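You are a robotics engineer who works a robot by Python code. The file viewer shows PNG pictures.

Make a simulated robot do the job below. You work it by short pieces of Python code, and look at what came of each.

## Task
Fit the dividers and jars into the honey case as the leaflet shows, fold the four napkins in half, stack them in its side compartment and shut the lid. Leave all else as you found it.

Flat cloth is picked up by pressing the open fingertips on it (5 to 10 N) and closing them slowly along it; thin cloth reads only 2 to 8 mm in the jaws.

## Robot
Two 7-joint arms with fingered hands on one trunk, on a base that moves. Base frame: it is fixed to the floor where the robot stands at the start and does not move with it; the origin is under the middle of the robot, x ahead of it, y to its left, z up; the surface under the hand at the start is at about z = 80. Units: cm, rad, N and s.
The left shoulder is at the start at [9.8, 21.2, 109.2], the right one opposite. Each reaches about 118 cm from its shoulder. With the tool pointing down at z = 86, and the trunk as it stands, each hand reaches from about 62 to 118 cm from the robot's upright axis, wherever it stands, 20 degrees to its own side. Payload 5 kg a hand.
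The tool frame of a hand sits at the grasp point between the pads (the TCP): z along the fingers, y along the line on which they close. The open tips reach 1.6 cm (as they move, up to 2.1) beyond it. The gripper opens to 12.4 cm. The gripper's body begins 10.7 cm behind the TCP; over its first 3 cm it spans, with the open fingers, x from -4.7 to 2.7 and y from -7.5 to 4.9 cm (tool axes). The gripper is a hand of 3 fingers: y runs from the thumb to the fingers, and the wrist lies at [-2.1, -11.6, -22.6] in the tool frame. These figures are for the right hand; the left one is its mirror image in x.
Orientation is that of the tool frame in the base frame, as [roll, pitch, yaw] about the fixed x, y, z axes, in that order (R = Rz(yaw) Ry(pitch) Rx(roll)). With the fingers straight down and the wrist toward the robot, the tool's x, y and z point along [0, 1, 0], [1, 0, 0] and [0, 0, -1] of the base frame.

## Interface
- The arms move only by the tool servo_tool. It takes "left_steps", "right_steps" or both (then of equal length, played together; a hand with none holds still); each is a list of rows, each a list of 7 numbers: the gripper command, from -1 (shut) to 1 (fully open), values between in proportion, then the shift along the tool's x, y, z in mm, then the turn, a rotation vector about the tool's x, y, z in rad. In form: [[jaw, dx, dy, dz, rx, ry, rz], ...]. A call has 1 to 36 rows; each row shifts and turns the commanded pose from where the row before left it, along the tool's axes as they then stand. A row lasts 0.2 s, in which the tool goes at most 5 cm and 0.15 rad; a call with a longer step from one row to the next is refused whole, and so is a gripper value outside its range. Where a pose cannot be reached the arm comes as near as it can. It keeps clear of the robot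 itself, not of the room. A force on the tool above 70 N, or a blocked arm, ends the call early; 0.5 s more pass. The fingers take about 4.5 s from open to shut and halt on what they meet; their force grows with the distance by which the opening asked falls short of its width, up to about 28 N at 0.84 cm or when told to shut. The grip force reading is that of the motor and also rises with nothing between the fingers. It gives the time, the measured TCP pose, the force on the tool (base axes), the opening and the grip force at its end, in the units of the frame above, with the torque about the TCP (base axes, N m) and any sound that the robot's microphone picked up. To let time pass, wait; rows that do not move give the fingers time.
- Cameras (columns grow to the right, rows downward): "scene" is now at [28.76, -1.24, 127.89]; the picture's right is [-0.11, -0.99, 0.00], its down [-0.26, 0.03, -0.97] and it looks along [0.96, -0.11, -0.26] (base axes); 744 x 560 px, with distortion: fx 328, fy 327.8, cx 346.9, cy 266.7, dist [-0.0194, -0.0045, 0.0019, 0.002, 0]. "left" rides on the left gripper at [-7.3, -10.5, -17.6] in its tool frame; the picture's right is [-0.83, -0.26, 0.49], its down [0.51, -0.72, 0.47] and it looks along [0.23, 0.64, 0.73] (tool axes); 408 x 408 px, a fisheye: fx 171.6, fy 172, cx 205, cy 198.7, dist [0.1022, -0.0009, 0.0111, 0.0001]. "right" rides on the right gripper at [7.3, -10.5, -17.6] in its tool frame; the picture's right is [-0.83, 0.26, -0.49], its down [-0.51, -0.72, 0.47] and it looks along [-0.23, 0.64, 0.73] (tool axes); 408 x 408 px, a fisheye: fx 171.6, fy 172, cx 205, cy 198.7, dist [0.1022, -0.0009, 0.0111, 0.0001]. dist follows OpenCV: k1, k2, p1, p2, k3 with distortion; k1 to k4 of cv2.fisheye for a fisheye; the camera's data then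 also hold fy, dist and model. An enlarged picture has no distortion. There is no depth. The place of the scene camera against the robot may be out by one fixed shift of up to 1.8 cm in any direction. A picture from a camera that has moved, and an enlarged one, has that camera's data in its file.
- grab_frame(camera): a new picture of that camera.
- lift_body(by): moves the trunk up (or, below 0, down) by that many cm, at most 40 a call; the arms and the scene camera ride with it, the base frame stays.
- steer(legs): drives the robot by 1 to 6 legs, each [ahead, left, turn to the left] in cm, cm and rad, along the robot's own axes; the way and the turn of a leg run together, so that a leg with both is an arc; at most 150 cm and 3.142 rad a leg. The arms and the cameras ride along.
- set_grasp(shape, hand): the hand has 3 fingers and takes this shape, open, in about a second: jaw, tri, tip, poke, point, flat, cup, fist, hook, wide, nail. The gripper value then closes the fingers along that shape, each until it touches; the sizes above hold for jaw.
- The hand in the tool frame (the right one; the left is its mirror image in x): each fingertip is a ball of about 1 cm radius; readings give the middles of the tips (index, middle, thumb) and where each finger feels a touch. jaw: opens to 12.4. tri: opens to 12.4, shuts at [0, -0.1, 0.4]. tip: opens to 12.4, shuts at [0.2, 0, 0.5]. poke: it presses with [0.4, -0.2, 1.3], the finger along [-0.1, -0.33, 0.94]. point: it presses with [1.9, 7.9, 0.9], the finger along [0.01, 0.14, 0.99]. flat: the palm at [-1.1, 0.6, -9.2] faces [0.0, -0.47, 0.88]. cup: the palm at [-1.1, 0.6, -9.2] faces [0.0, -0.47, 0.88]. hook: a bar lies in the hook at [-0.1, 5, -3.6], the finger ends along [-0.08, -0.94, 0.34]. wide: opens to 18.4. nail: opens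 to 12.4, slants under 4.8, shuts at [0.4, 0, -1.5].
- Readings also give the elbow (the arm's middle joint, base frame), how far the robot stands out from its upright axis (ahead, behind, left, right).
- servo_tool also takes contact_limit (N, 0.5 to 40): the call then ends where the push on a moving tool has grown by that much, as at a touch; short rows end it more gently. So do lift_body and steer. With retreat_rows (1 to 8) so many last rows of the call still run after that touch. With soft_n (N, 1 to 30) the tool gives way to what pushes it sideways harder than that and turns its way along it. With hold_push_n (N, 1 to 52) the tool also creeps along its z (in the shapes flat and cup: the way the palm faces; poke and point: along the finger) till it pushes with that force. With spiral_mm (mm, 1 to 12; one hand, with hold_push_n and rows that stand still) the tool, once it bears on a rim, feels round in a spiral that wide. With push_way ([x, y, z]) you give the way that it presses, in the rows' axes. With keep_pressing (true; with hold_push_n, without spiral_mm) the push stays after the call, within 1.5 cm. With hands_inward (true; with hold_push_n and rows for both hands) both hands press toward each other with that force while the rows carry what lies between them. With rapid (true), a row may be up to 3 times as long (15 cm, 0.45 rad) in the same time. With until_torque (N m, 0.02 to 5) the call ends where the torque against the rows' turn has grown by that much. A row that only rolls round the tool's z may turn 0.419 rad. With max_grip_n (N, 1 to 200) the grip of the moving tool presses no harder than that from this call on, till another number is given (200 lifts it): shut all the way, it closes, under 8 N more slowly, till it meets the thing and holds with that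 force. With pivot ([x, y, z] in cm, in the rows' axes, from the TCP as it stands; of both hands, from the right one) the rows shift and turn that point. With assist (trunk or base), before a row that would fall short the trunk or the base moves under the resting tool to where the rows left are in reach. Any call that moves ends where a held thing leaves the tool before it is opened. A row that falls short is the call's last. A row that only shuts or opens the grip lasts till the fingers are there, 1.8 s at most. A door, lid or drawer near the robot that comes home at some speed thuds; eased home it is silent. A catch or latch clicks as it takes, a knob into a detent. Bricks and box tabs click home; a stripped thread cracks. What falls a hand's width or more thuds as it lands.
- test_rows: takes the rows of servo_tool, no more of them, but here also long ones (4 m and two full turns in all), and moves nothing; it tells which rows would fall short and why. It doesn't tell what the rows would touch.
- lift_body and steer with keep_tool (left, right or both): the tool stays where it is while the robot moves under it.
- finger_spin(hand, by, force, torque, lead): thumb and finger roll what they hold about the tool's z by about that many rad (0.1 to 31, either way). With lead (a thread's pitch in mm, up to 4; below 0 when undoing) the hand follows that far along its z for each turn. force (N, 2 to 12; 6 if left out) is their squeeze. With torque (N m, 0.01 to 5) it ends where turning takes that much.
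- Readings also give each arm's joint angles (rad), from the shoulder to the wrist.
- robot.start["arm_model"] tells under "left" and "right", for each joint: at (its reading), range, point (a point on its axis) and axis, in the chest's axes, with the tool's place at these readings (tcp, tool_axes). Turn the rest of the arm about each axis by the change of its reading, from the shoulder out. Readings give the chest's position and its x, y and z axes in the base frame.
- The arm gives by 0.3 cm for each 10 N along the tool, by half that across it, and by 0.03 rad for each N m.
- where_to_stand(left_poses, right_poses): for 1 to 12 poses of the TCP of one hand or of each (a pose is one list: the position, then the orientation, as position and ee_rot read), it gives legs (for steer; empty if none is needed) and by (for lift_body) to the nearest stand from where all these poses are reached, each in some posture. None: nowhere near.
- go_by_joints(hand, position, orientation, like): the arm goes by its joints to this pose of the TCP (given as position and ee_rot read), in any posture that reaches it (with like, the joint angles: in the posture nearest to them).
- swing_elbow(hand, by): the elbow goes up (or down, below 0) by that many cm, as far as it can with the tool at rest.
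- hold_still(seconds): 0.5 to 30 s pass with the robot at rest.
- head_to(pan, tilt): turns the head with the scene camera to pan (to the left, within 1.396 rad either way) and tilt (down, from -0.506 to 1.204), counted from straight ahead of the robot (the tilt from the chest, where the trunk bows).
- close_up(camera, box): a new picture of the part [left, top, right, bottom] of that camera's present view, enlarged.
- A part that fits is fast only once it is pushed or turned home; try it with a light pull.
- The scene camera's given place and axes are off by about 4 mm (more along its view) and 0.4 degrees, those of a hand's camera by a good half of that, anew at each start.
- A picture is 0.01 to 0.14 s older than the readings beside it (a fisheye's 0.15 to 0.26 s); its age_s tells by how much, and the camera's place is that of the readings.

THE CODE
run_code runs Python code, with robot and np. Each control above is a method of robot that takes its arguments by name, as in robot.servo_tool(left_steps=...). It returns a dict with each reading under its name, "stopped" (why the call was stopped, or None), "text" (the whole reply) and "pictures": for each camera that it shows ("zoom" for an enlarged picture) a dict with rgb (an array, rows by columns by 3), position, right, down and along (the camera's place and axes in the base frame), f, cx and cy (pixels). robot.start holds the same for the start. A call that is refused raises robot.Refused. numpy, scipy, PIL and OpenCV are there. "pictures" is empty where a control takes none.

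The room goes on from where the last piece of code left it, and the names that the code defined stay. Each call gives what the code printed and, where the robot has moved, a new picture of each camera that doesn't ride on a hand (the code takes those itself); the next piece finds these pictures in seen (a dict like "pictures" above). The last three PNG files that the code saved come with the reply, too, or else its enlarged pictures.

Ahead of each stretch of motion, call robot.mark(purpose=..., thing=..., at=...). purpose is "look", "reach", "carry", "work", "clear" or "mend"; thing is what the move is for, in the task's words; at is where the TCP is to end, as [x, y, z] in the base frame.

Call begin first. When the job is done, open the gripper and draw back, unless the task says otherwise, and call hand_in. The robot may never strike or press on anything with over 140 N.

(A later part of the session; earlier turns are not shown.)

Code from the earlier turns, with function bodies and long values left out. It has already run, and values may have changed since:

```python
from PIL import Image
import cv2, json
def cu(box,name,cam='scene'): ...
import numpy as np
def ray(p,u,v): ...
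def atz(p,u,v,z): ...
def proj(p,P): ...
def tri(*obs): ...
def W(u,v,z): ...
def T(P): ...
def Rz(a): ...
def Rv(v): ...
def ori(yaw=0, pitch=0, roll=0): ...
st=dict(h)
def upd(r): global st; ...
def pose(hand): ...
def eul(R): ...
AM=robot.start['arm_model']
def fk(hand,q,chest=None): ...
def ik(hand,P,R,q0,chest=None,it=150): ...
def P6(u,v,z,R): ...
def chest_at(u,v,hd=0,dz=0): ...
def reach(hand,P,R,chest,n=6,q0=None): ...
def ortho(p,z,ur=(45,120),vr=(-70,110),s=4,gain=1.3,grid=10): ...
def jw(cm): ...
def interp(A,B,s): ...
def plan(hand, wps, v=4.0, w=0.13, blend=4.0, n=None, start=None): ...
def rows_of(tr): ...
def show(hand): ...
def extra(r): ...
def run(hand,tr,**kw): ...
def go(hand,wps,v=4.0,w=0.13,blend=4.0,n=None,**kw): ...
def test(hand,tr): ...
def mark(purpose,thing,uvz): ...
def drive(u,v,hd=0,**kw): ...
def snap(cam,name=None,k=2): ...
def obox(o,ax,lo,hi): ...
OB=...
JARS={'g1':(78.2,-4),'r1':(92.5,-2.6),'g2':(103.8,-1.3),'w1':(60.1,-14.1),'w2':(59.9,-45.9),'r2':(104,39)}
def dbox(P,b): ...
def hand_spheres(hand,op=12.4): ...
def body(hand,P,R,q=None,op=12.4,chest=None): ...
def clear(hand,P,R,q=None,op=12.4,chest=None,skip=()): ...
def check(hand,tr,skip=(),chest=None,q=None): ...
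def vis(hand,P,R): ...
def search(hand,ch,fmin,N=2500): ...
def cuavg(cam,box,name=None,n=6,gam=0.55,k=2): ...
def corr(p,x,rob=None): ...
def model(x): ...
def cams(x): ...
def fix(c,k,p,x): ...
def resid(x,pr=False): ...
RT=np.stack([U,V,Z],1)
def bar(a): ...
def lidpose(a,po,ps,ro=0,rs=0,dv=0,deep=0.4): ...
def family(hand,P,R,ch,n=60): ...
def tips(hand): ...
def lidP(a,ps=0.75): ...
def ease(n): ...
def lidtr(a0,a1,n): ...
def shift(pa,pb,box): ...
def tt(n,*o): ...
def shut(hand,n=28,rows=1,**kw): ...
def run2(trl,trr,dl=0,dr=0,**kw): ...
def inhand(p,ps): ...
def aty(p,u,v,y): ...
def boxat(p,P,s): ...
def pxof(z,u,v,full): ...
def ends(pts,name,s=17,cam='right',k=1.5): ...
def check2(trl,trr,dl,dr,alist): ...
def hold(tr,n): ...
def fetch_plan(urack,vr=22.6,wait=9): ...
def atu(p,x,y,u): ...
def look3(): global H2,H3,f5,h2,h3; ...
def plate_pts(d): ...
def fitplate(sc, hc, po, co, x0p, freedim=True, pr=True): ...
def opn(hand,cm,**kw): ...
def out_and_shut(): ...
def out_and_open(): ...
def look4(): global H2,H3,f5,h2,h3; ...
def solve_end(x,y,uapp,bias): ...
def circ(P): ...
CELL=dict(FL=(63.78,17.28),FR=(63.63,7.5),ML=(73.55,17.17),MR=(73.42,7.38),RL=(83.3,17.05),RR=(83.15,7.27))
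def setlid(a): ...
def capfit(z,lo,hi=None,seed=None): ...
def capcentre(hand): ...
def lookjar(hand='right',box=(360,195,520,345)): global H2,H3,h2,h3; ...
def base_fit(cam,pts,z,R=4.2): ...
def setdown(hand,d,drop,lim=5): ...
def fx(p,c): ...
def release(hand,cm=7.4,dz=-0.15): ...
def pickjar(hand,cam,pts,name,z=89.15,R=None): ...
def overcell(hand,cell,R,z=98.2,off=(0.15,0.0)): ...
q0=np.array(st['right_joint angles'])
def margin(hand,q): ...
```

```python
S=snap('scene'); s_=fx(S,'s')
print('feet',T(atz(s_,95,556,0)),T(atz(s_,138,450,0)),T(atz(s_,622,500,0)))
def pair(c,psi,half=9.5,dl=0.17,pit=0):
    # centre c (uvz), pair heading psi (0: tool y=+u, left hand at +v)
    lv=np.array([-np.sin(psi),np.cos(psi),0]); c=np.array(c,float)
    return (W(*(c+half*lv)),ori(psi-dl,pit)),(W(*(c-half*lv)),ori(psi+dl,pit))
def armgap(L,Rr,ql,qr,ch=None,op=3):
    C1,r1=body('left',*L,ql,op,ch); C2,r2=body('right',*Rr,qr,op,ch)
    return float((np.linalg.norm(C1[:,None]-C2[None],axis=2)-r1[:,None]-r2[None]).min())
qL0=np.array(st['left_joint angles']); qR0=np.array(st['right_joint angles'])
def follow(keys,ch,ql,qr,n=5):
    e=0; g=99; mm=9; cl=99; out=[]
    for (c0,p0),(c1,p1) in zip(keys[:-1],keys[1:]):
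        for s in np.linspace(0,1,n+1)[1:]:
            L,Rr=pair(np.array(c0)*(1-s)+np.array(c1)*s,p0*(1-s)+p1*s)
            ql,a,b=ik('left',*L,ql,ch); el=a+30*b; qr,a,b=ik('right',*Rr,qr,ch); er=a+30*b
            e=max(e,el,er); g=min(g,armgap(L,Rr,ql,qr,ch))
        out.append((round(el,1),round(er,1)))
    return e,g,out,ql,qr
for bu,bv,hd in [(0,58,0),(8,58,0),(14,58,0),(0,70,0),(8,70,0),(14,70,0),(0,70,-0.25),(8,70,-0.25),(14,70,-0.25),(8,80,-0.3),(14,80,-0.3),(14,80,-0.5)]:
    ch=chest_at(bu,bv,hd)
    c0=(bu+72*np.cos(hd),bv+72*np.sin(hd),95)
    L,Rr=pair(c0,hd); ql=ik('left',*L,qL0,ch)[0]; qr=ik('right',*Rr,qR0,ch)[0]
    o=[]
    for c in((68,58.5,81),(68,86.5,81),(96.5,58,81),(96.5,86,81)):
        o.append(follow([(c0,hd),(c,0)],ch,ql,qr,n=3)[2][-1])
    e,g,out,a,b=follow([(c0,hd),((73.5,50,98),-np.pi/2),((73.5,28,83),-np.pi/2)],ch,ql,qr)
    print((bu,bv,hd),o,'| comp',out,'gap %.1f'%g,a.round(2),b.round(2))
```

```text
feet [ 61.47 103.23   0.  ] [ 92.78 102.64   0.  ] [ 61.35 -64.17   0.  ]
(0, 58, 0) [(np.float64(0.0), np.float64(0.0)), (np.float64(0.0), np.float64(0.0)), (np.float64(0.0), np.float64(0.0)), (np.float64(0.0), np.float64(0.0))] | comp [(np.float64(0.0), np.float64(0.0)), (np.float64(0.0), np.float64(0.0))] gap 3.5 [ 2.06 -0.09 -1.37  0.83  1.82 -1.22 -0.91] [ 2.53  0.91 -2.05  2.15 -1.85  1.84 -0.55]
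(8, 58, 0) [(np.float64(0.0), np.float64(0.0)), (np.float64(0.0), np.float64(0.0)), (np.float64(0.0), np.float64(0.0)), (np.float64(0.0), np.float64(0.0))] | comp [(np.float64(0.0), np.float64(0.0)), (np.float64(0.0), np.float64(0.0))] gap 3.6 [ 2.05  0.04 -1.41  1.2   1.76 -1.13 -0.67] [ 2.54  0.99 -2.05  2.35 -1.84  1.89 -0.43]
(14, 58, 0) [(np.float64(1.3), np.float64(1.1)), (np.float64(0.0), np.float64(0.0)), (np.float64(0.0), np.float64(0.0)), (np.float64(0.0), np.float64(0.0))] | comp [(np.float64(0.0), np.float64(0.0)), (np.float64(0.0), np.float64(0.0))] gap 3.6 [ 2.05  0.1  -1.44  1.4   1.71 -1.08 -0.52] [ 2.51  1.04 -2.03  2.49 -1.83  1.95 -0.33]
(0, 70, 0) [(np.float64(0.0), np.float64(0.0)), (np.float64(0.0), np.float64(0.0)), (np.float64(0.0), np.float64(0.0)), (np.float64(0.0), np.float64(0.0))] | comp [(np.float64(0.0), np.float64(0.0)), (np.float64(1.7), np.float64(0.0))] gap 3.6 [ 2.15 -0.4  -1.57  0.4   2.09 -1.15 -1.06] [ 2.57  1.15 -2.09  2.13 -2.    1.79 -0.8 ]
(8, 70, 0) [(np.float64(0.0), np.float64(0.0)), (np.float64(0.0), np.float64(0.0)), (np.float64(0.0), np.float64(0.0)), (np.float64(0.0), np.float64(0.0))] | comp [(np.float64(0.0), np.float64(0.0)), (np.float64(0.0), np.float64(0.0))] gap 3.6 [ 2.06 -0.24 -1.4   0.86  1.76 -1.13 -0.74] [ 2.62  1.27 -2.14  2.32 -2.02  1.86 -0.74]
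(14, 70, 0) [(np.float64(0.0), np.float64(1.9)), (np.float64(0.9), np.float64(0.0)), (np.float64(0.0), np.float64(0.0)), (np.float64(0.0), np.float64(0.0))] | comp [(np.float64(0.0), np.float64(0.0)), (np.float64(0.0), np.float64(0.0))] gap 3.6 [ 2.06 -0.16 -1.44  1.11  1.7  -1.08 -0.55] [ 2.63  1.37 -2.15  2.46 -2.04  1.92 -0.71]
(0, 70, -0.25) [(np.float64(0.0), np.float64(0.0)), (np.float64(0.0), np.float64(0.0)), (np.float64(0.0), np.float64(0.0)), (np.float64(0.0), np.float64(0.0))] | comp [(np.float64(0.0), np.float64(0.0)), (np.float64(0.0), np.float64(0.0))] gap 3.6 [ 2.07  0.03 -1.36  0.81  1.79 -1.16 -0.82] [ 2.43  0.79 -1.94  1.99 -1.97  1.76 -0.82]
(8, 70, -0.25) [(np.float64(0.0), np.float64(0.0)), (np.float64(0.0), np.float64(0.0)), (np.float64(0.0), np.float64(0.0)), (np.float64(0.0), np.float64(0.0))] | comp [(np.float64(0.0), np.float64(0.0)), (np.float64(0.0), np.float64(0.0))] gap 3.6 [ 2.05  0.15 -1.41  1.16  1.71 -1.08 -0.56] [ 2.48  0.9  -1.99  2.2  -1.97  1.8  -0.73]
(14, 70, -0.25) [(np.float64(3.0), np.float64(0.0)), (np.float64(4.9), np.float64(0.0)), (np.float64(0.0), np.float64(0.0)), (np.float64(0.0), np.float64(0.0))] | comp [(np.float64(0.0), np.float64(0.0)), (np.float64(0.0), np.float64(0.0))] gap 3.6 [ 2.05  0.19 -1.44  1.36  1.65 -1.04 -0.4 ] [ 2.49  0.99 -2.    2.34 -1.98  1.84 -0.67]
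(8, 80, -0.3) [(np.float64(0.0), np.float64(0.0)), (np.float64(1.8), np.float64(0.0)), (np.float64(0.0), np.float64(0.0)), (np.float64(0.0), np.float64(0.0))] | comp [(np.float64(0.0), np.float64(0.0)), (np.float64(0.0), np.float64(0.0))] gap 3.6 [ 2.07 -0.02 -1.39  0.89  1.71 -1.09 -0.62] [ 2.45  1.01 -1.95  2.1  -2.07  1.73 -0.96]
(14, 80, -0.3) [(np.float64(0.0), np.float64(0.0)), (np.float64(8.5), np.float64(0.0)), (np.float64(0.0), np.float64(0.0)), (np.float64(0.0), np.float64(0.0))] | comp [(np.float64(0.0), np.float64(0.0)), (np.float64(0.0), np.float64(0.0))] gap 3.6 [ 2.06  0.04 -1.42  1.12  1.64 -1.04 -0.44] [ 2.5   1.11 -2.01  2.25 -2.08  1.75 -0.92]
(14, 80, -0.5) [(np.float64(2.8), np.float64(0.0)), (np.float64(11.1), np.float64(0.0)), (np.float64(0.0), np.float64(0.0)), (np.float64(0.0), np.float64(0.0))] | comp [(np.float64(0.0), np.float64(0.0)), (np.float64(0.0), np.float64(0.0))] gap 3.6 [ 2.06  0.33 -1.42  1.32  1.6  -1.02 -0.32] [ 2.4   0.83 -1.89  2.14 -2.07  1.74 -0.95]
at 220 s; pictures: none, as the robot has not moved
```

```python
RG2=ori(0.45,0.12,0.15)
p=T(pose('right')[0])
tr=plan('right',[(p+[0,0,5],None),((74.5,4.5,99),ori(0.1,0.06,0.08),jw(8))],v=3.5,blend=2.5)
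q=check('right',tr,skip=('pMR',))
P_,R_=tr[-1][:2]
for s in np.linspace(0,1,5):
    d=W(14*s,-12*s,0); ch=chest_at(14*s,32-12*s)
    c=clear('right',P_+d,R_,q,8,ch); c2=clear('left',pose('left')[0]+d,pose('left')[1],qL0,5,ch)
    print(s,{k:round(v,1) for k,v in c.items() if v<7},{k:round(v,1) for k,v in c2.items() if v<9})
mark('clear','green jar',(74.5,4.5,99))
run('right',tr)
mark('reach','last green jar',(88.5,-7.5,99))
drive(14,20,0); show('right'); show('left')
```

```text
5 rows; ik err 0.02 {'case': 2.4, 'pRR': 1.3, 'pFR': 1.6, 'pML': 5.2} q [ 2.43  1.17 -1.6   2.03 -1.86  1.15 -2.27]
0.0 {} {}
0.25 {} {}
0.5 {'lid': 5.3} {}
0.75 {'lid': 4.7} {}
1.0 {} {'lid': 8.6}
  > right joints allow a turn about the tool's z of: [5.585, -0.524]
right t 221.0 uvz [74.56  4.5  99.1 ] y [0.99 0.1  0.06] z [ 0.05  0.08 -1.  ] F [ 0.11  0.26 -0.1 ] Tq [-0.04  0.   -0.03] open 8.09 grip 0.0 elbow [ 31.31 -31.87 114.39] q [ 2.44  1.17 -1.6   2.03 -1.87  1.15 -2.27] stop None
base [14.3  19.98  0.  ] 0.0030000000000000027 None
right t 223.3 uvz [88.85 -6.9  99.07] y [0.99 0.1  0.06] z [ 0.05  0.08 -1.  ] F [-0.15  0.37 -0.3 ] Tq [-0.04 -0.05 -0.04] open 8.09 grip 0.1 elbow [ 45.84 -43.45 114.4 ] q [ 2.44  1.17 -1.6   2.03 -1.87  1.15 -2.27] stop None
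left t 223.3 uvz [ 80.    40.49 104.23] y [ 1.  0. -0.] z [-0.  0. -1.] F [-0.62 -0.35 -0.5 ] Tq [ 0.04 -0.13  0.04] open 5.07 grip 0.1 elbow [ 50.51  80.96 114.21] q [ 2.35  1.04 -1.31  2.21  1.27 -1.58  1.13] stop None
at 223 s; pictures: scene
```

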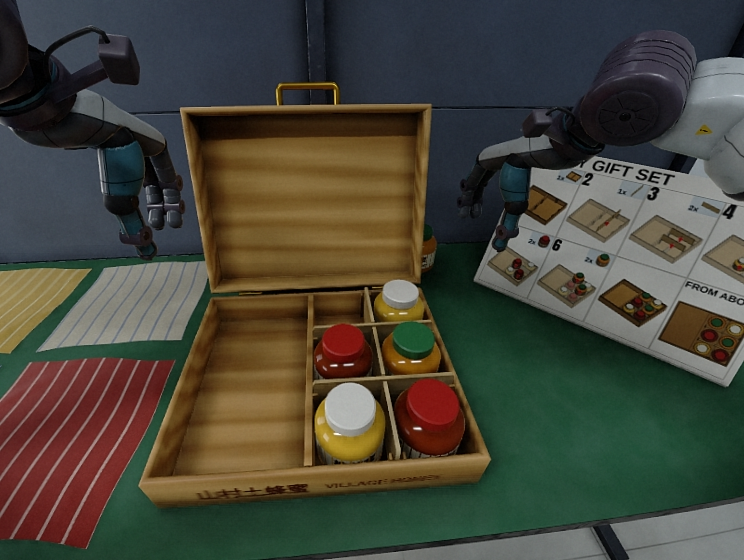

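```python
H2=snap('right','b.png'); h2=fx(H2,'right')
print(proj(h2,[W(103.9,-1.5,89.35),W(103.9,-1.5,80)]))
H3=cuavg('scene',[280,270,500,490],'a.png',n=2,gam=0.7,k=1); h3=fx(H3,'s')
H4=cuavg('scene',[470,140,744,400],'c.png',n=2,gam=0.8,k=1)
```

```text
[[185.04 185.15]
 [171.94 207.17]]
at 223 s; pictures: b.png, a.png, c.png
```

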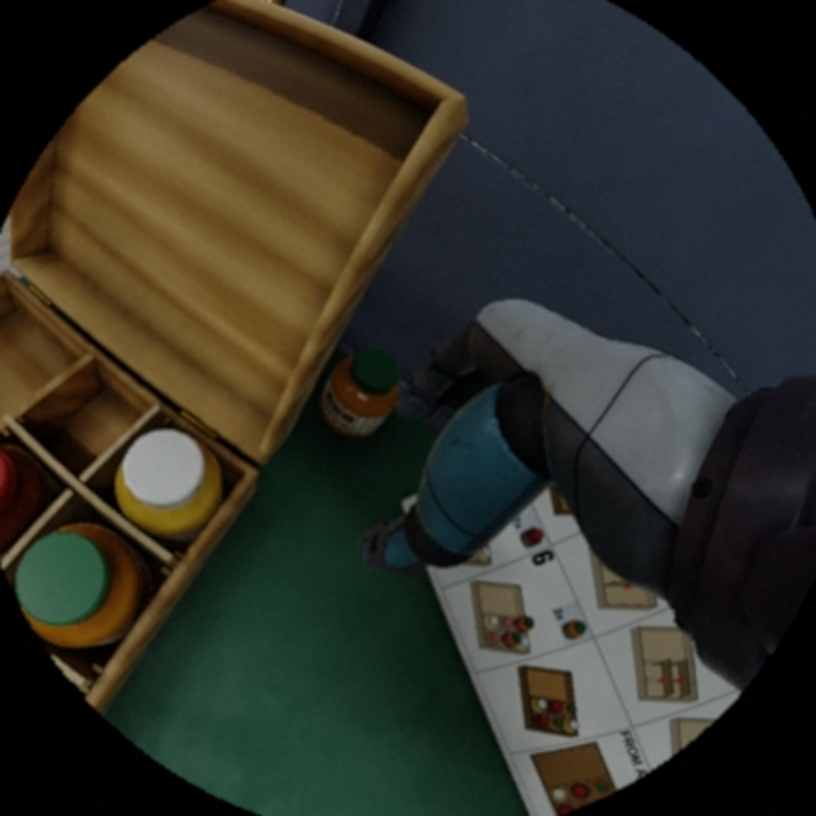

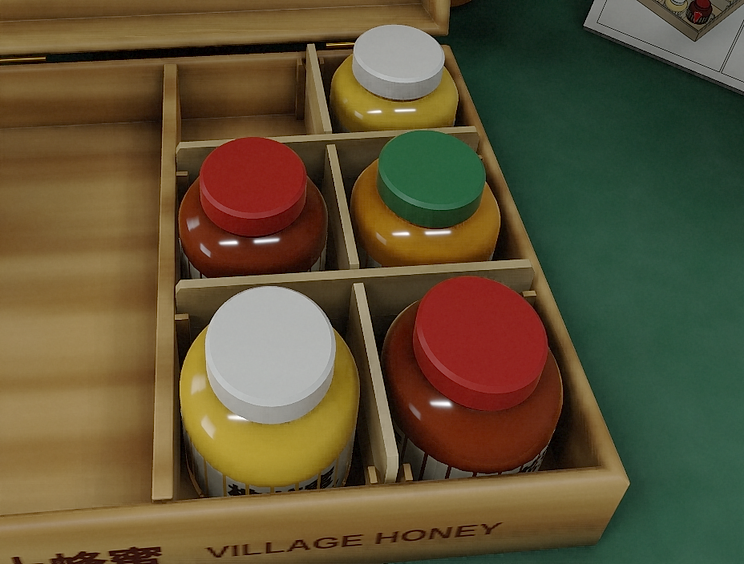

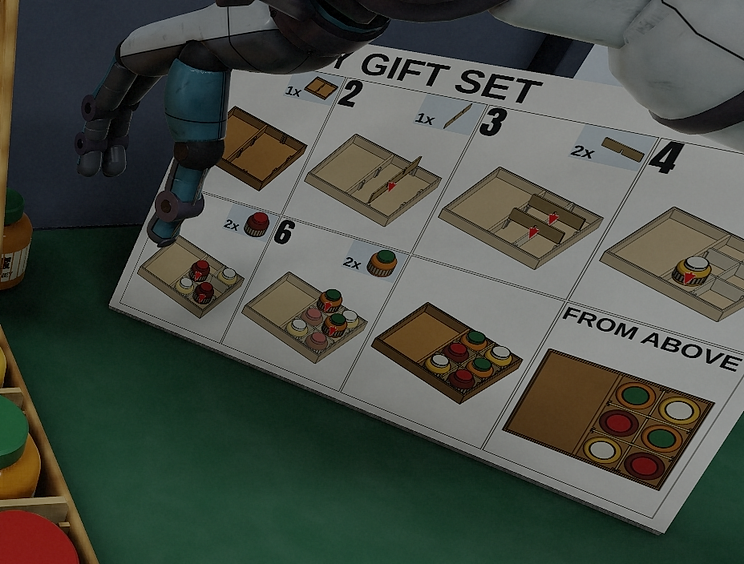

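```python
print('cap',T(atz(h2,375/2,368/2,89.35)))
# lid outline overlay
im=cv2.resize(H2['rgb'],None,fx=2,fy=2,interpolation=cv2.INTER_CUBIC)
o,ax,lo,hi=OB['lid']
import itertools
cs=[o+np.array(c)@ax for c in itertools.product(*zip(lo,hi))]
for i in range(8):
    for j in range(i):
        if bin(i^j).count('1')==1:
            px=(proj(h2,[W(*(cs[i]*s+cs[j]*(1-s))) for s in np.linspace(0,1,12)])+0.5)*2-0.5
            cv2.polylines(im,[px.astype(np.int32)],False,(0,255,255),1)
Image.fromarray(im).save('b.png')
H5=cuavg('right',[150,160,220,230],'a.png',n=3,gam=0.6,k=1); h5=fx(H5,'right')
tr=plan('right',[((97,-5.5,97.5),RG2),((103.3,-2.0,95),RG2)],v=3.5)
q=check('right',tr); test('right',tr)
check('right',plan('right',[((103.9,-1.5,89.15),RG2)],start=tr[-1]),skip=('g2',),q=q)
```

```text
cap [104.63  -1.81  89.35]
7 rows; ik err 0.02 {'lid': 4.3, 'wall': 5.9, 'g2': 4.7} q [ 2.29  0.93 -1.58  1.57 -1.54  0.86 -2.89]
7 rows
every row is in reach
right fingertips at the last pose, as now bent (base frame): [[100.3, -38.3, 95.2], [100.6, -40.6, 94.8], [90.5, -39.9, 94.0]]
2 rows; ik err 0.02 {'lid': 4.0, 'wall': 5.3} q [ 2.23  0.91 -1.61  1.56 -1.58  0.78 -2.88]
at 223 s; pictures: scene, b.png, a.png
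```

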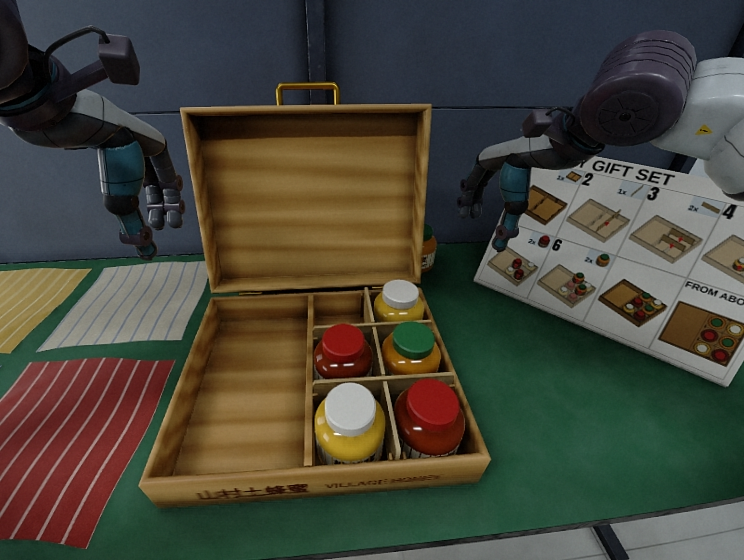

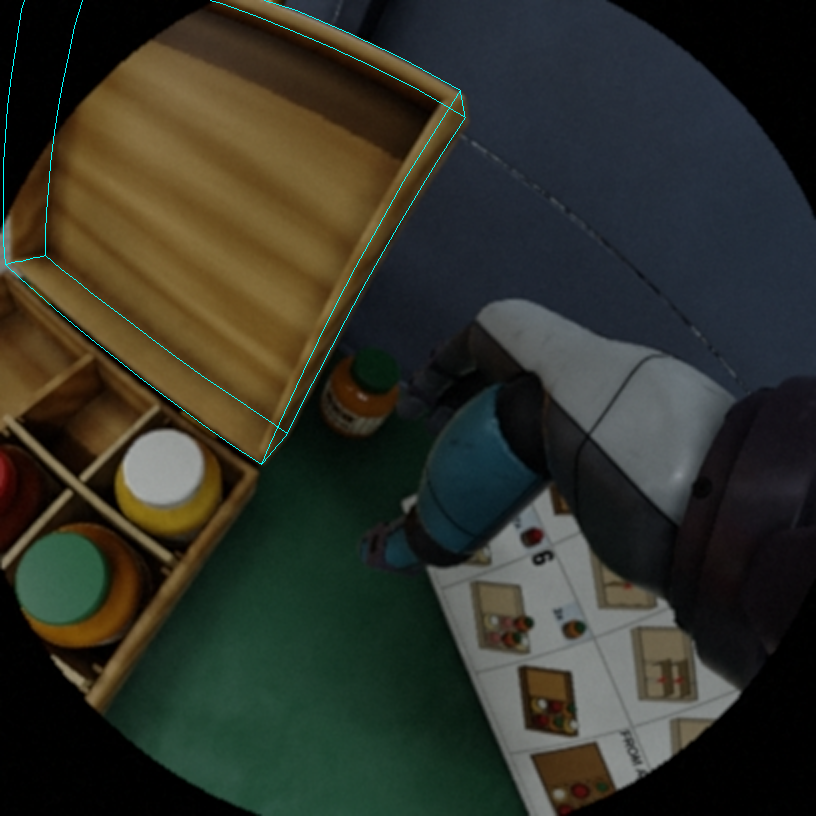

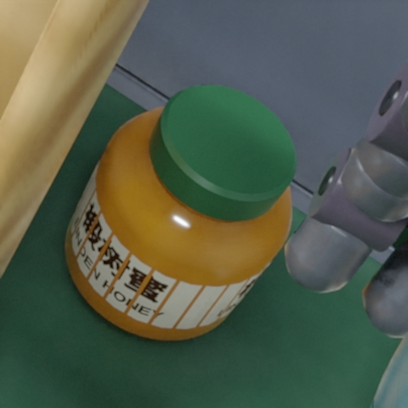

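```python
print(circ([T(atz(h5,x,y,89.35)) for x,y in [(166,108),(205,86),(250,98),(286,130),(294,165),(255,193),(200,178),(170,148)]]))
mark('reach','last green jar',(104.2,-1.8,89.15))
tr=plan('right',[((97.2,-5.5,97.5),RG2),((103.6,-2.3,94.5),RG2)],v=3.5)
run('right',tr)
H5=cuavg('right',[130,180,260,310],'a.png',n=3,gam=0.6,k=2); h5=fx(H5,'right')
```

```text
(array([105.08,  -1.96]), np.float64(2.75), np.float64(0.09))
  > right joints allow a turn about the tool's z of: [6.109, 0.0]
right t 225.2 uvz [103.7   -2.33  94.5 ] y [0.89 0.43 0.12] z [ 0.04  0.18 -0.98] F [0.11 0.26 0.  ] Tq [-0.04  0.01 -0.01] open 8.09 grip 0.1 elbow [ 55.92 -36.83 112.02] q [ 2.29  0.92 -1.58  1.55 -1.54  0.86 -2.9 ] stop None
at 225 s; pictures: scene, a.png
```

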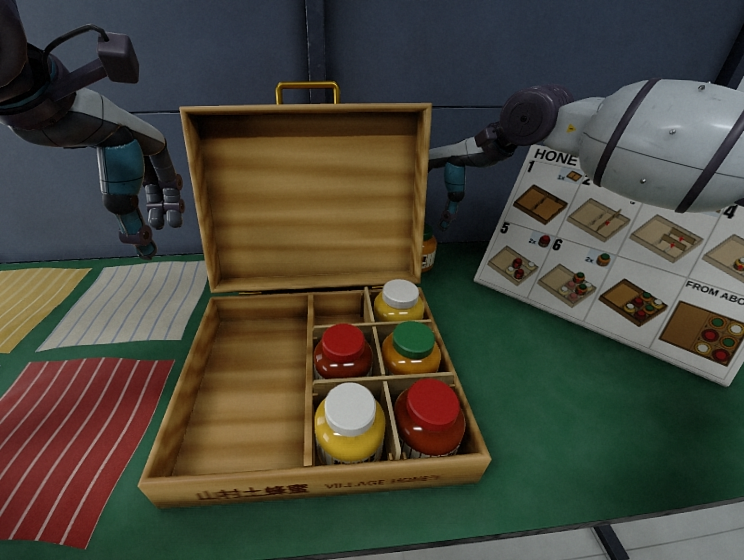

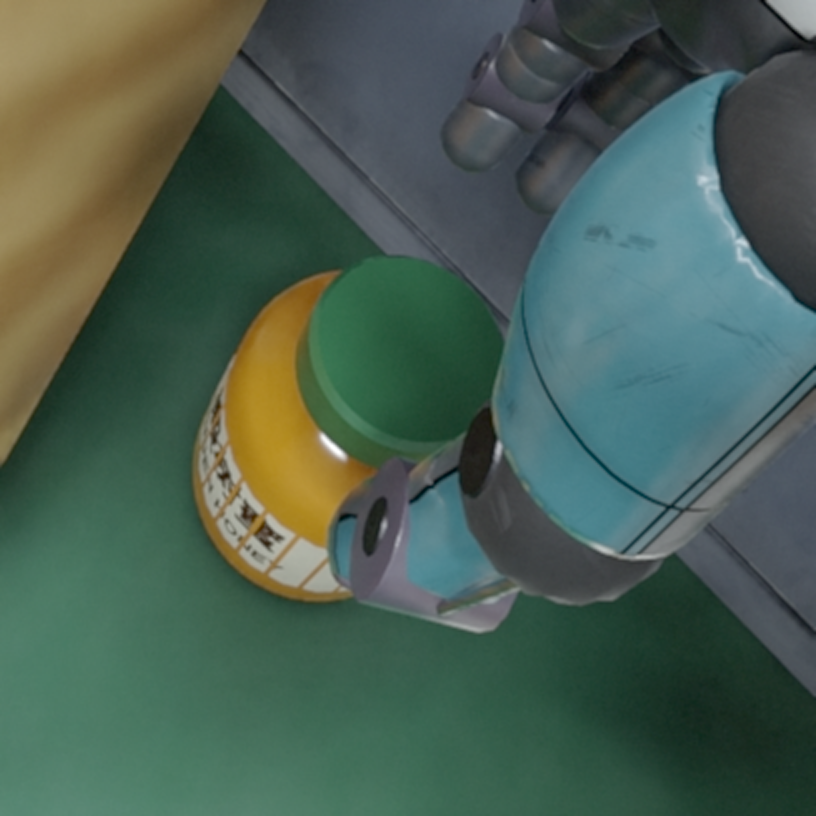

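```python
pts=[(318,330),(335,285),(385,260),(445,272),(490,318),(440,440),(385,432),(335,385)]
c,r_,e=circ([T(atz(h5,x,y,89.35)) for x,y in pts]); print(c,r_,e)
RG2=ori(0.42,0.09,0.14)
t=np.r_[c,89.0]+T(RG2[:,0])*0.3-T(RG2[:,2])*[0.45,0.45,0]
print(t); tr=plan('right',[(t+[0,0,2.5],RG2),(t,RG2)],v=2.0,blend=1); check('right',tr,skip=('g2',))
assert np.linalg.norm(c-[104.5,-1.8])<1.2
r=run('right',tr,contact_limit=6)
if not r['stopped']:
    shut('right',28); print(capcentre('right'))
    P_,R_=pose('right'); print([T(P_+R_@np.array(x)) for x in st['right_fingertips']])
H5=cuavg('right',[130,180,260,310],'a.png',n=2,gam=0.6,k=1); h5=fx(H5,'right')
```

```text
[105.32  -1.98] 2.66 0.05
[105.18  -1.78  89.04]
5 rows; ik err 0.03 {'lid': 2.7, 'wall': 3.9} q [ 2.24  0.88 -1.61  1.52 -1.6   0.81 -2.86]
  > right joints allow a turn about the tool's z of: [3.316, 0.0]
right t 227.9 uvz [105.14  -1.71  88.99] y [0.91 0.4  0.1 ] z [ 0.03  0.17 -0.99] F [-0.06 -0.13  0.5 ] Tq [-0.01  0.03  0.  ] open 8.09 grip 0.0 elbow [ 57.31 -35.73 110.01] q [ 2.23  0.89 -1.6   1.53 -1.61  0.81 -2.85] stop None
  > left_mean force: [0.01, -0.29, -0.44]
  > right_mean force: [0.33, 0.02, 0.69]
  > right_touch: [[0.74, 2.49, 0.51], [-1.12, 2.51, 0.99], [-0.14, -3.34, 0.6]]
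  > right joints allow a turn about the tool's z of: [3.316, 0.0]
right t 230.2 uvz [105.19  -1.71  89.05] y [0.91 0.4  0.1 ] z [ 0.03  0.17 -0.99] F [1.43 0.45 1.2 ] Tq [-0.07  0.06 -0.05] open 4.45 grip 27.9 elbow [ 57.29 -35.64 110.  ] q [ 2.23  0.89 -1.6   1.52 -1.61  0.81 -2.85] stop None
[[0.89, 3.1, 0.49], [-1.48, 3.04, 0.52], [0.01, -3.89, 0.43]]
(array([-0.21, -0.31,  0.45]), np.float64(3.58))
[array([107.66,   0.42,  88.99]), array([108.58,  -1.73,  88.63]), array([101.65,  -3.19,  88.25])]
at 230 s; pictures: scene, a.png
```

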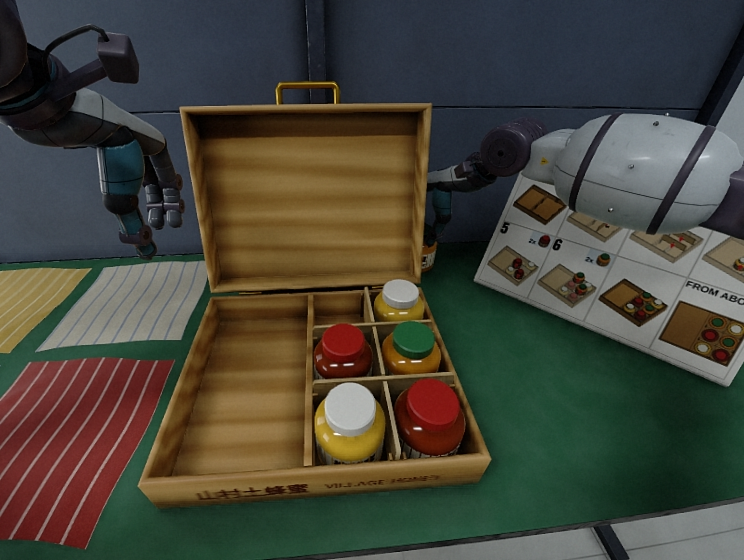

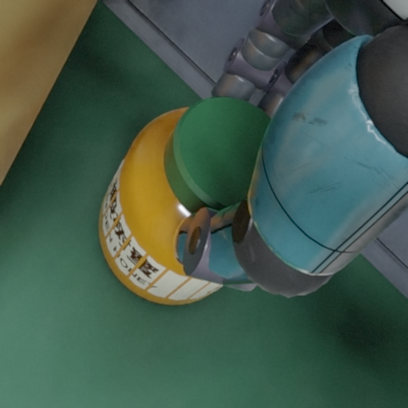

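```python
del JARS['g2']
P0,R0=pose('right'); RP=RT@Rz(-0.17)@RT.T@R0
tgt=overcell('right','RL',RP); print(tgt)
tr=plan('right',[((104.3,-4.3,93.5),None),((92,-5.8,101.5),RT@Rz(-0.1)@RT.T@R0),((81.5,-1,102.3),RP),((tgt[0]-0.5,13,102.3),RP),(tgt+[0,0,3.2],RP),(tgt,RP)],v=3.6,blend=4)
q=check('right',tr); test('right',tr)
jb=[]
for P,R,j in tr[1:]:
    p=T(P); pts=np.array([[p[0]+4.2*np.cos(a),p[1]+4.2*np.sin(a),p[2]+dz] for a in np.linspace(0,6.28,16) for dz in(-9.2,-6,-3)])
    jb.append([dbox(pts,OB[k]).min() for k in('lid','case','leaf')]+[min(np.linalg.norm(np.maximum(np.c_[np.hypot(pts[:,0]-u,pts[:,1]-v)-2.9,pts[:,2]-90.1],0),axis=1).min() for u,v in JARS.values())])
print(np.min(jb,0))
C1,r1=body('left',*pose('left'),qL0,5); C2,r2=body('right',tr[-1][0],tr[-1][1],q,5); print((np.linalg.norm(C1[:,None]-C2[None],axis=2)-r1[:,None]-r2[None]).min())
dn=plan('right',[(tgt-[0,0,8.3],RP,jw(7.4))],start=tr[-1]); check('right',dn,q=q);
```

```text
[83.67 17.26 98.2 ]
16 rows; ik err 0.03 {'lid': 2.7} q [ 2.42  0.82 -1.6   2.17 -2.01  1.18 -1.87]
16 rows
every row is in reach
right fingertips at the last pose, as now bent (base frame): [[87.3, -14.0, 98.2], [86.9, -16.3, 97.9], [80.3, -14.0, 97.5]]
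[2.04 2.95 6.82 2.7 ]
10.857937992601464
12 rows; ik err 0.01 {'lid': 0.3, 'case': 2.1, 'pRR': 4.9, 'pML': 1.4, 'pMR': 5.7} q [ 2.31  0.83 -1.67  2.19 -2.18  1.12 -1.81]
at 230 s; pictures: scene
```

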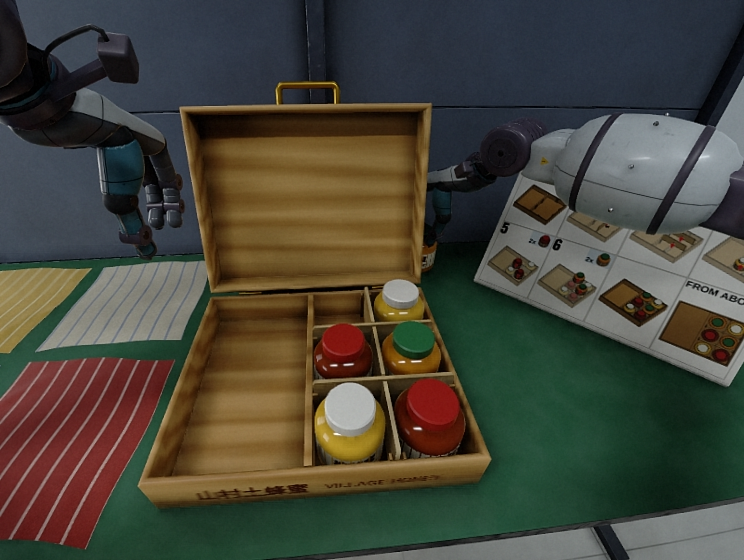

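```python
mark('carry','last green jar',tgt-[0,0,8.2])
run('right',tr)
lookjar('right',(270,190,410,350))
```

```text
> right_touch: [[0.76, 2.35, 0.41], [-1.17, 2.34, 0.82], [0.02, -3.14, 0.37]]
  > right joints allow a turn about the tool's z of: [5.411, -0.698]
right t 234.5 uvz [83.59 17.1  98.32] y [0.96 0.25 0.1 ] z [ 0.06  0.16 -0.99] F [ 0.04 -0.09 -6.8 ] Tq [0.   0.   0.02] open 4.32 grip 27.9 elbow [ 58.36 -33.71 117.2 ] q [ 2.42  0.83 -1.6   2.17 -2.    1.17 -1.88] stop None
at 235 s; pictures: scene, a.png, b.png
```

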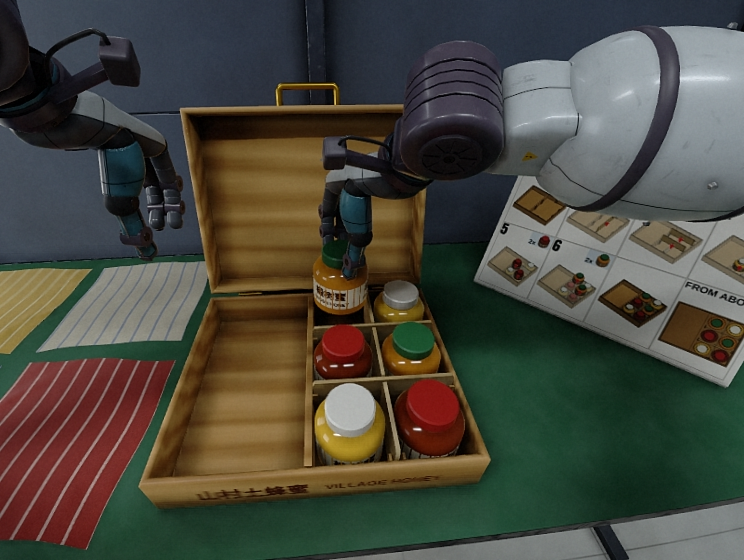

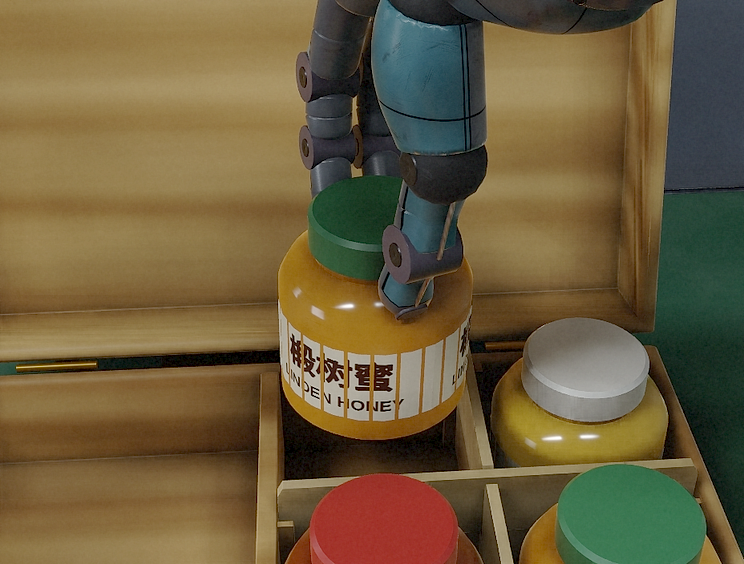

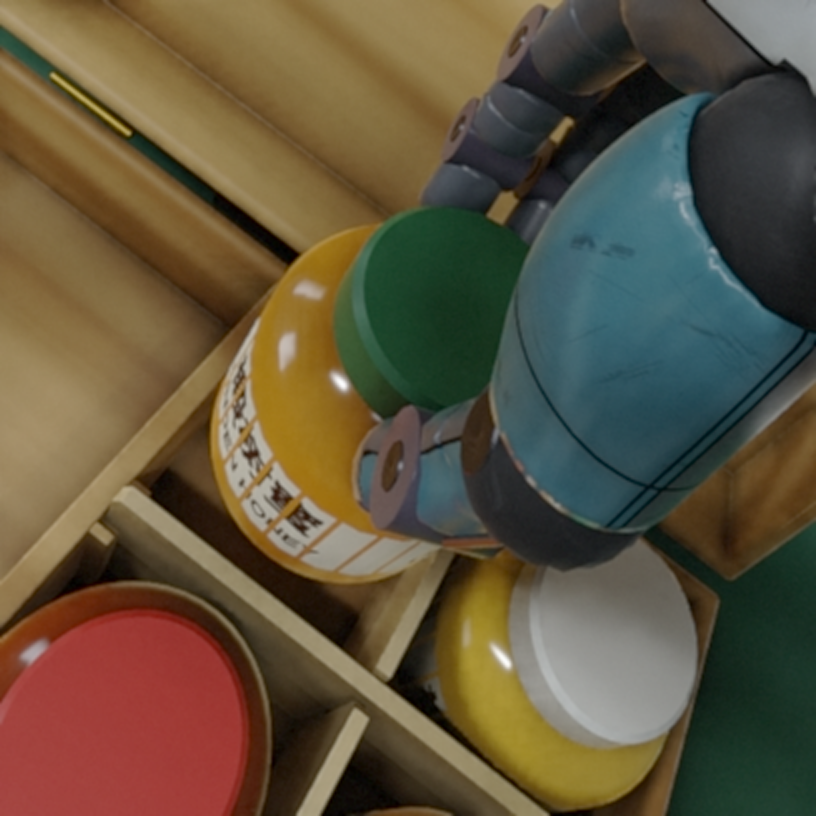

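```python
print('scene jar',base_fit(h3,[(283,392),(305,420),(340,435),(380,439),(420,432),(450,413),(463,392)],89.4))
print(' short rear edge',T(atz(h3,283,481,87.8)),T(atz(h3,480,470,87.8)),' long left',T(atz(h3,483,468,87.8)),' partition right',T(atz(h3,279,380,86.05)),T(atz(h3,278,470,86.05)),' rear wall inner',T(atz(h3,255,377,86.05)))
print('hand jar',base_fit(h2,[(211,440),(222,495),(255,548),(300,575),(345,583),(395,573)],89.4))
print(' short rear edge',T(atz(h2,130,486,87.8)),T(atz(h2,385,683,87.8)),' long left',T(atz(h2,375,672,87.8)),T(atz(h2,438,552,87.8)),' partition right',T(atz(h2,135,478,86.05)),T(atz(h2,210,388,86.05)),' rear wall inner',T(atz(h2,260,287,86.05)),T(atz(h2,20,95,86.05)))
print('cap',circ([T(atz(h2,x,y,98.7)) for x,y in [(366,290),(380,240),(420,210),(470,212),(515,236),(372,335),(410,385),(440,398)]]))
```

```text
scene jar (array([83.26, 17.12]), np.float64(0.1))
 short rear edge [78.5  21.47 87.8 ] [78.45 12.75 87.8 ]  long left [78.56 12.6  87.8 ]  partition right [87.32 21.71 86.05] [80.94 21.78 86.05]  rear wall inner [87.66 22.93 86.05]
hand jar (array([83.44, 17.03]), np.float64(0.05))
 short rear edge [78.98 21.39 87.8 ] [79.   12.11 87.8 ]  long left [79.06 12.51 87.8 ] [82.93 12.49 87.8 ]  partition right [79.76 21.64 86.05] [83.42 21.73 86.05]  rear wall inner [87.63 22.83 86.05] [88.04 34.98 86.05]
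cap (array([83.39, 16.81]), np.float64(2.63), np.float64(0.07))
at 235 s; pictures: none, as the robot has not moved
```

```python
r=setdown('right',(-0.13,0.06),9.0)
z=T(pose('right')[0])[2]
if 89.5<z<90.4:
    release('right',7.4); JARS['pRL']=CELL['RL']
H3=cuavg('scene',(270,190,450,400),'a.png',n=1,gam=0.7,k=1)
```

```text
> right_touch: [[0.8, 2.35, 0.44], [-1.15, 2.42, 0.84], [0.04, -3.11, 0.42]]
  > right joints allow a turn about the tool's z of: [5.411, -0.698]
  > stopped in row 16 (right hand): the force on the tool changed by as much as was asked; the commanded pose now lies on the row's line, as far along as the tool got
right t 238.9 uvz [83.44 17.24 89.9 ] y [0.96 0.25 0.09] z [ 0.05  0.16 -0.99] F [-0.52  0.23 -5.1 ] Tq [-0.01 -0.    0.  ] open 4.32 grip 28.3 elbow [ 59.03 -33.77 112.92] q [ 2.32  0.83 -1.67  2.2  -2.18  1.12 -1.81] stop stopped in row 16 (right hand): the force on the tool changed by as much as was asked; the commanded pose now lies on the row's line, as far along as the tool got
  > right_touch: [-, -, [0.48, -5.11, 1.55]]
  > right joints allow a turn about the tool's z of: [5.411, -0.698]
right t 240.9 uvz [83.76 17.22 89.95] y [0.97 0.24 0.1 ] z [ 0.06  0.17 -0.98] F [10.81  2.85  4.  ] Tq [ 0.02 -0.01 -0.11] open 7.82 grip 0.0 elbow [ 59.01 -33.76 112.8 ] q [ 2.31  0.83 -1.67  2.19 -2.18  1.11 -1.81] stop None
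at 241 s; pictures: scene, a.png
```

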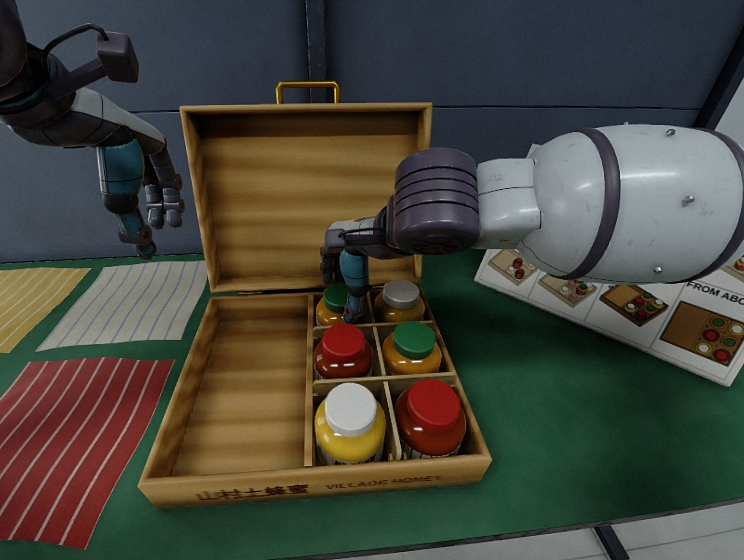

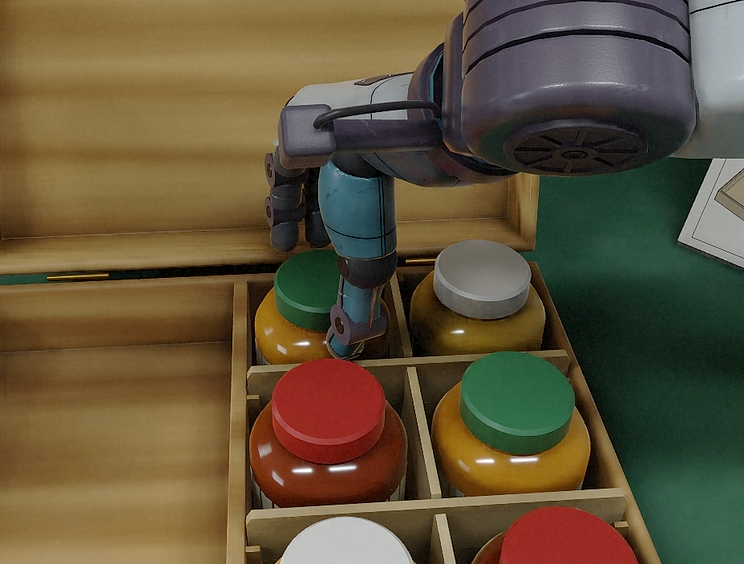

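```python
p=T(pose('right')[0])
tr=plan('right',[(p+[0.1,0,4.5],None),((82,15,101),ori(0.17,0,0),jw(5))],v=3.5,blend=2.5)
check('right',tr,skip=('pRL',))
mark('clear','last green jar',(82,15,101))
run('right',tr)
robot.mark(purpose='reach',thing='napkins',at=[round(float(x),1) for x in W(74,55,101)])
for s in np.linspace(0,1,6):
    d=W(-8*s,40*s,0); ch=chest_at(14.3-8*s,20+40*s)
    c=clear('right',pose('right')[0]+d,pose('right')[1],np.array(st['right_joint angles']),5,ch)
    print(s,{k:round(v,1) for k,v in c.items() if v<9})
S=cuavg('scene',(0,230,330,560),'a.png',n=1,gam=0.8,k=1)
```

```text
6 rows; ik err 0.04 {'lid': 0.2, 'case': 2.1, 'pRR': 4.9, 'pML': 1.5, 'pMR': 5.7} q [ 2.53  0.77 -1.61  2.15 -1.88  1.38 -1.89]
  > right joints allow a turn about the tool's z of: [5.236, -0.873]
right t 243.2 uvz [ 81.72  15.03 100.77] y [ 0.99  0.17 -0.  ] z [-0.   -0.01 -1.  ] F [-0.15 -0.17  0.  ] Tq [ 0.03 -0.02  0.  ] open 5.03 grip 0.1 elbow [ 59.21 -31.53 120.9 ] q [ 2.52  0.77 -1.61  2.15 -1.88  1.39 -1.88] stop None
0.0 {'lid': 5.7}
0.2 {'lid': 7.3}
0.4 {'lid': 8.8}
0.6000000000000001 {}
0.8 {}
1.0 {}
at 243 s; pictures: scene, a.png
```

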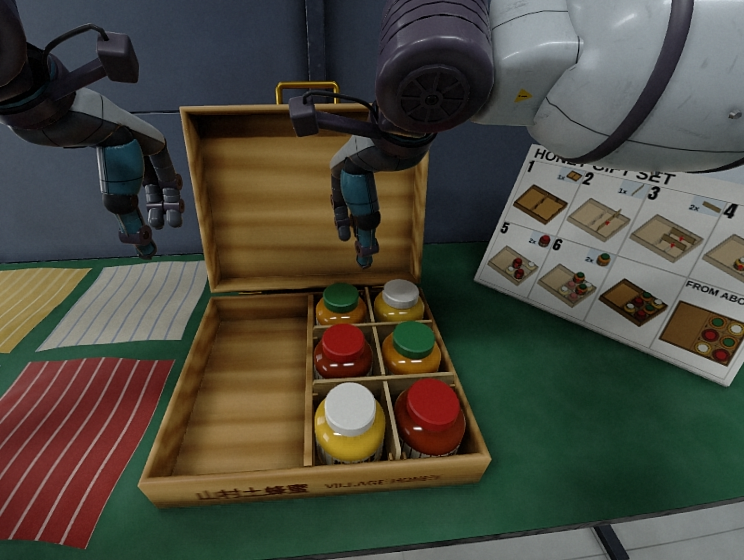

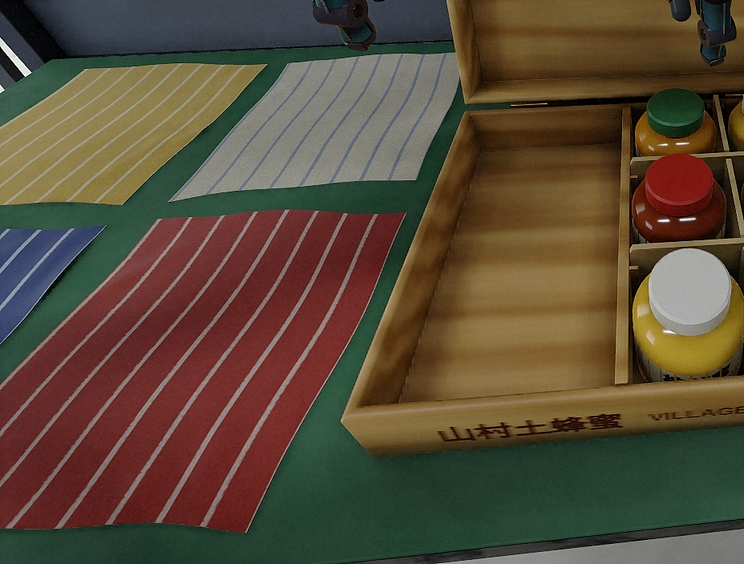

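```python
L_=snap('left','l.png')
Image.fromarray(robot.start['pictures']['scene']['rgb']).save('a.png')
print(T(robot.start['pictures']['scene']['position']))
```

```text
[ 27.22   9.35 127.89]
at 243 s; pictures: l.png, a.png
```

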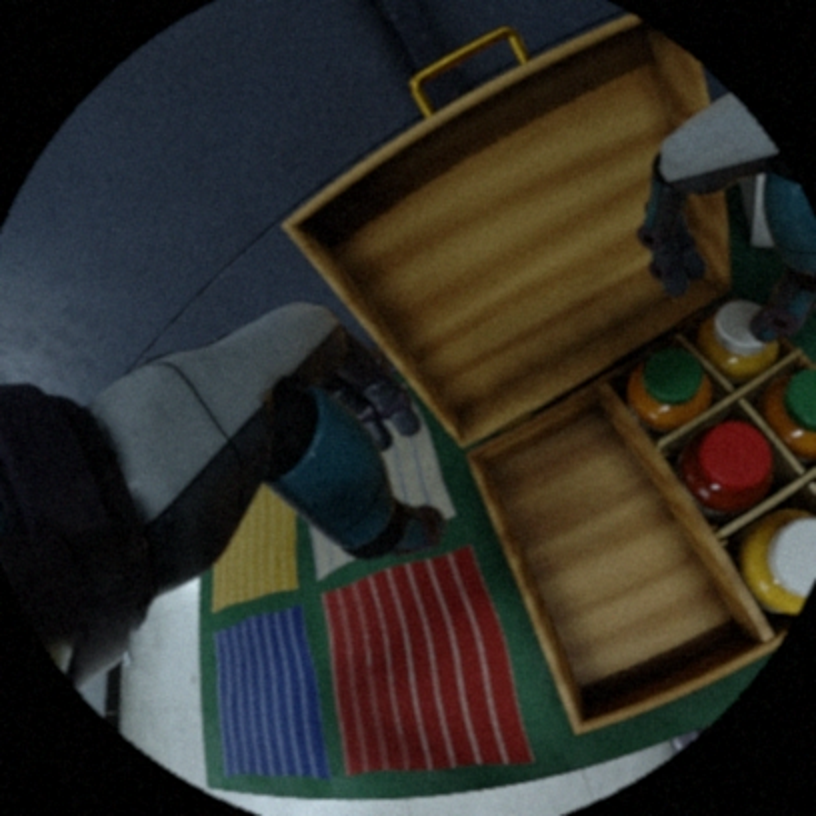

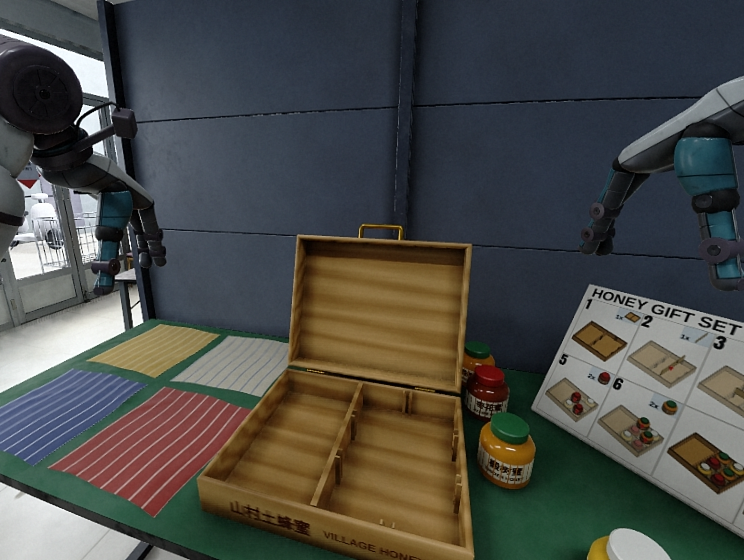

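```python
mark('reach','napkins',(73.5,55,100.8))
drive(6,60,0)
r=upd(robot.head_to(pan=0.05,tilt=0.72))
show('left'); show('right')
S=snap('scene'); s_=fx(S,'s'); print(T(s_['position']))
Image.fromarray(ortho(s_,80.2,(50,115),(15,108),s=9,gain=1.4,grid=5)).save('a.png')
```

```text
base [ 5.71 58.62  0.  ] 0.0030000000000000027 None
left t 248.4 uvz [ 71.44  79.38 104.23] y [ 1.    0.01 -0.  ] z [-0.  0. -1.] F [-0.02 -0.22  0.1 ] Tq [0.02 0.01 0.01] open 5.07 grip 0.2 elbow [ 41.86 119.77 114.21] q [ 2.35  1.04 -1.31  2.21  1.27 -1.58  1.13] stop None
right t 248.4 uvz [ 73.14  53.94 100.77] y [ 0.99  0.17 -0.  ] z [-0.   -0.01 -1.  ] F [ 0.   0.  -0.1] Tq [ 0.   -0.01 -0.01] open 5.03 grip 0.0 elbow [ 50.69   7.19 120.91] q [ 2.52  0.77 -1.61  2.15 -1.88  1.39 -1.88] stop None
[ 33.27  60.14 123.47]
at 248 s; pictures: scene, a.png
```

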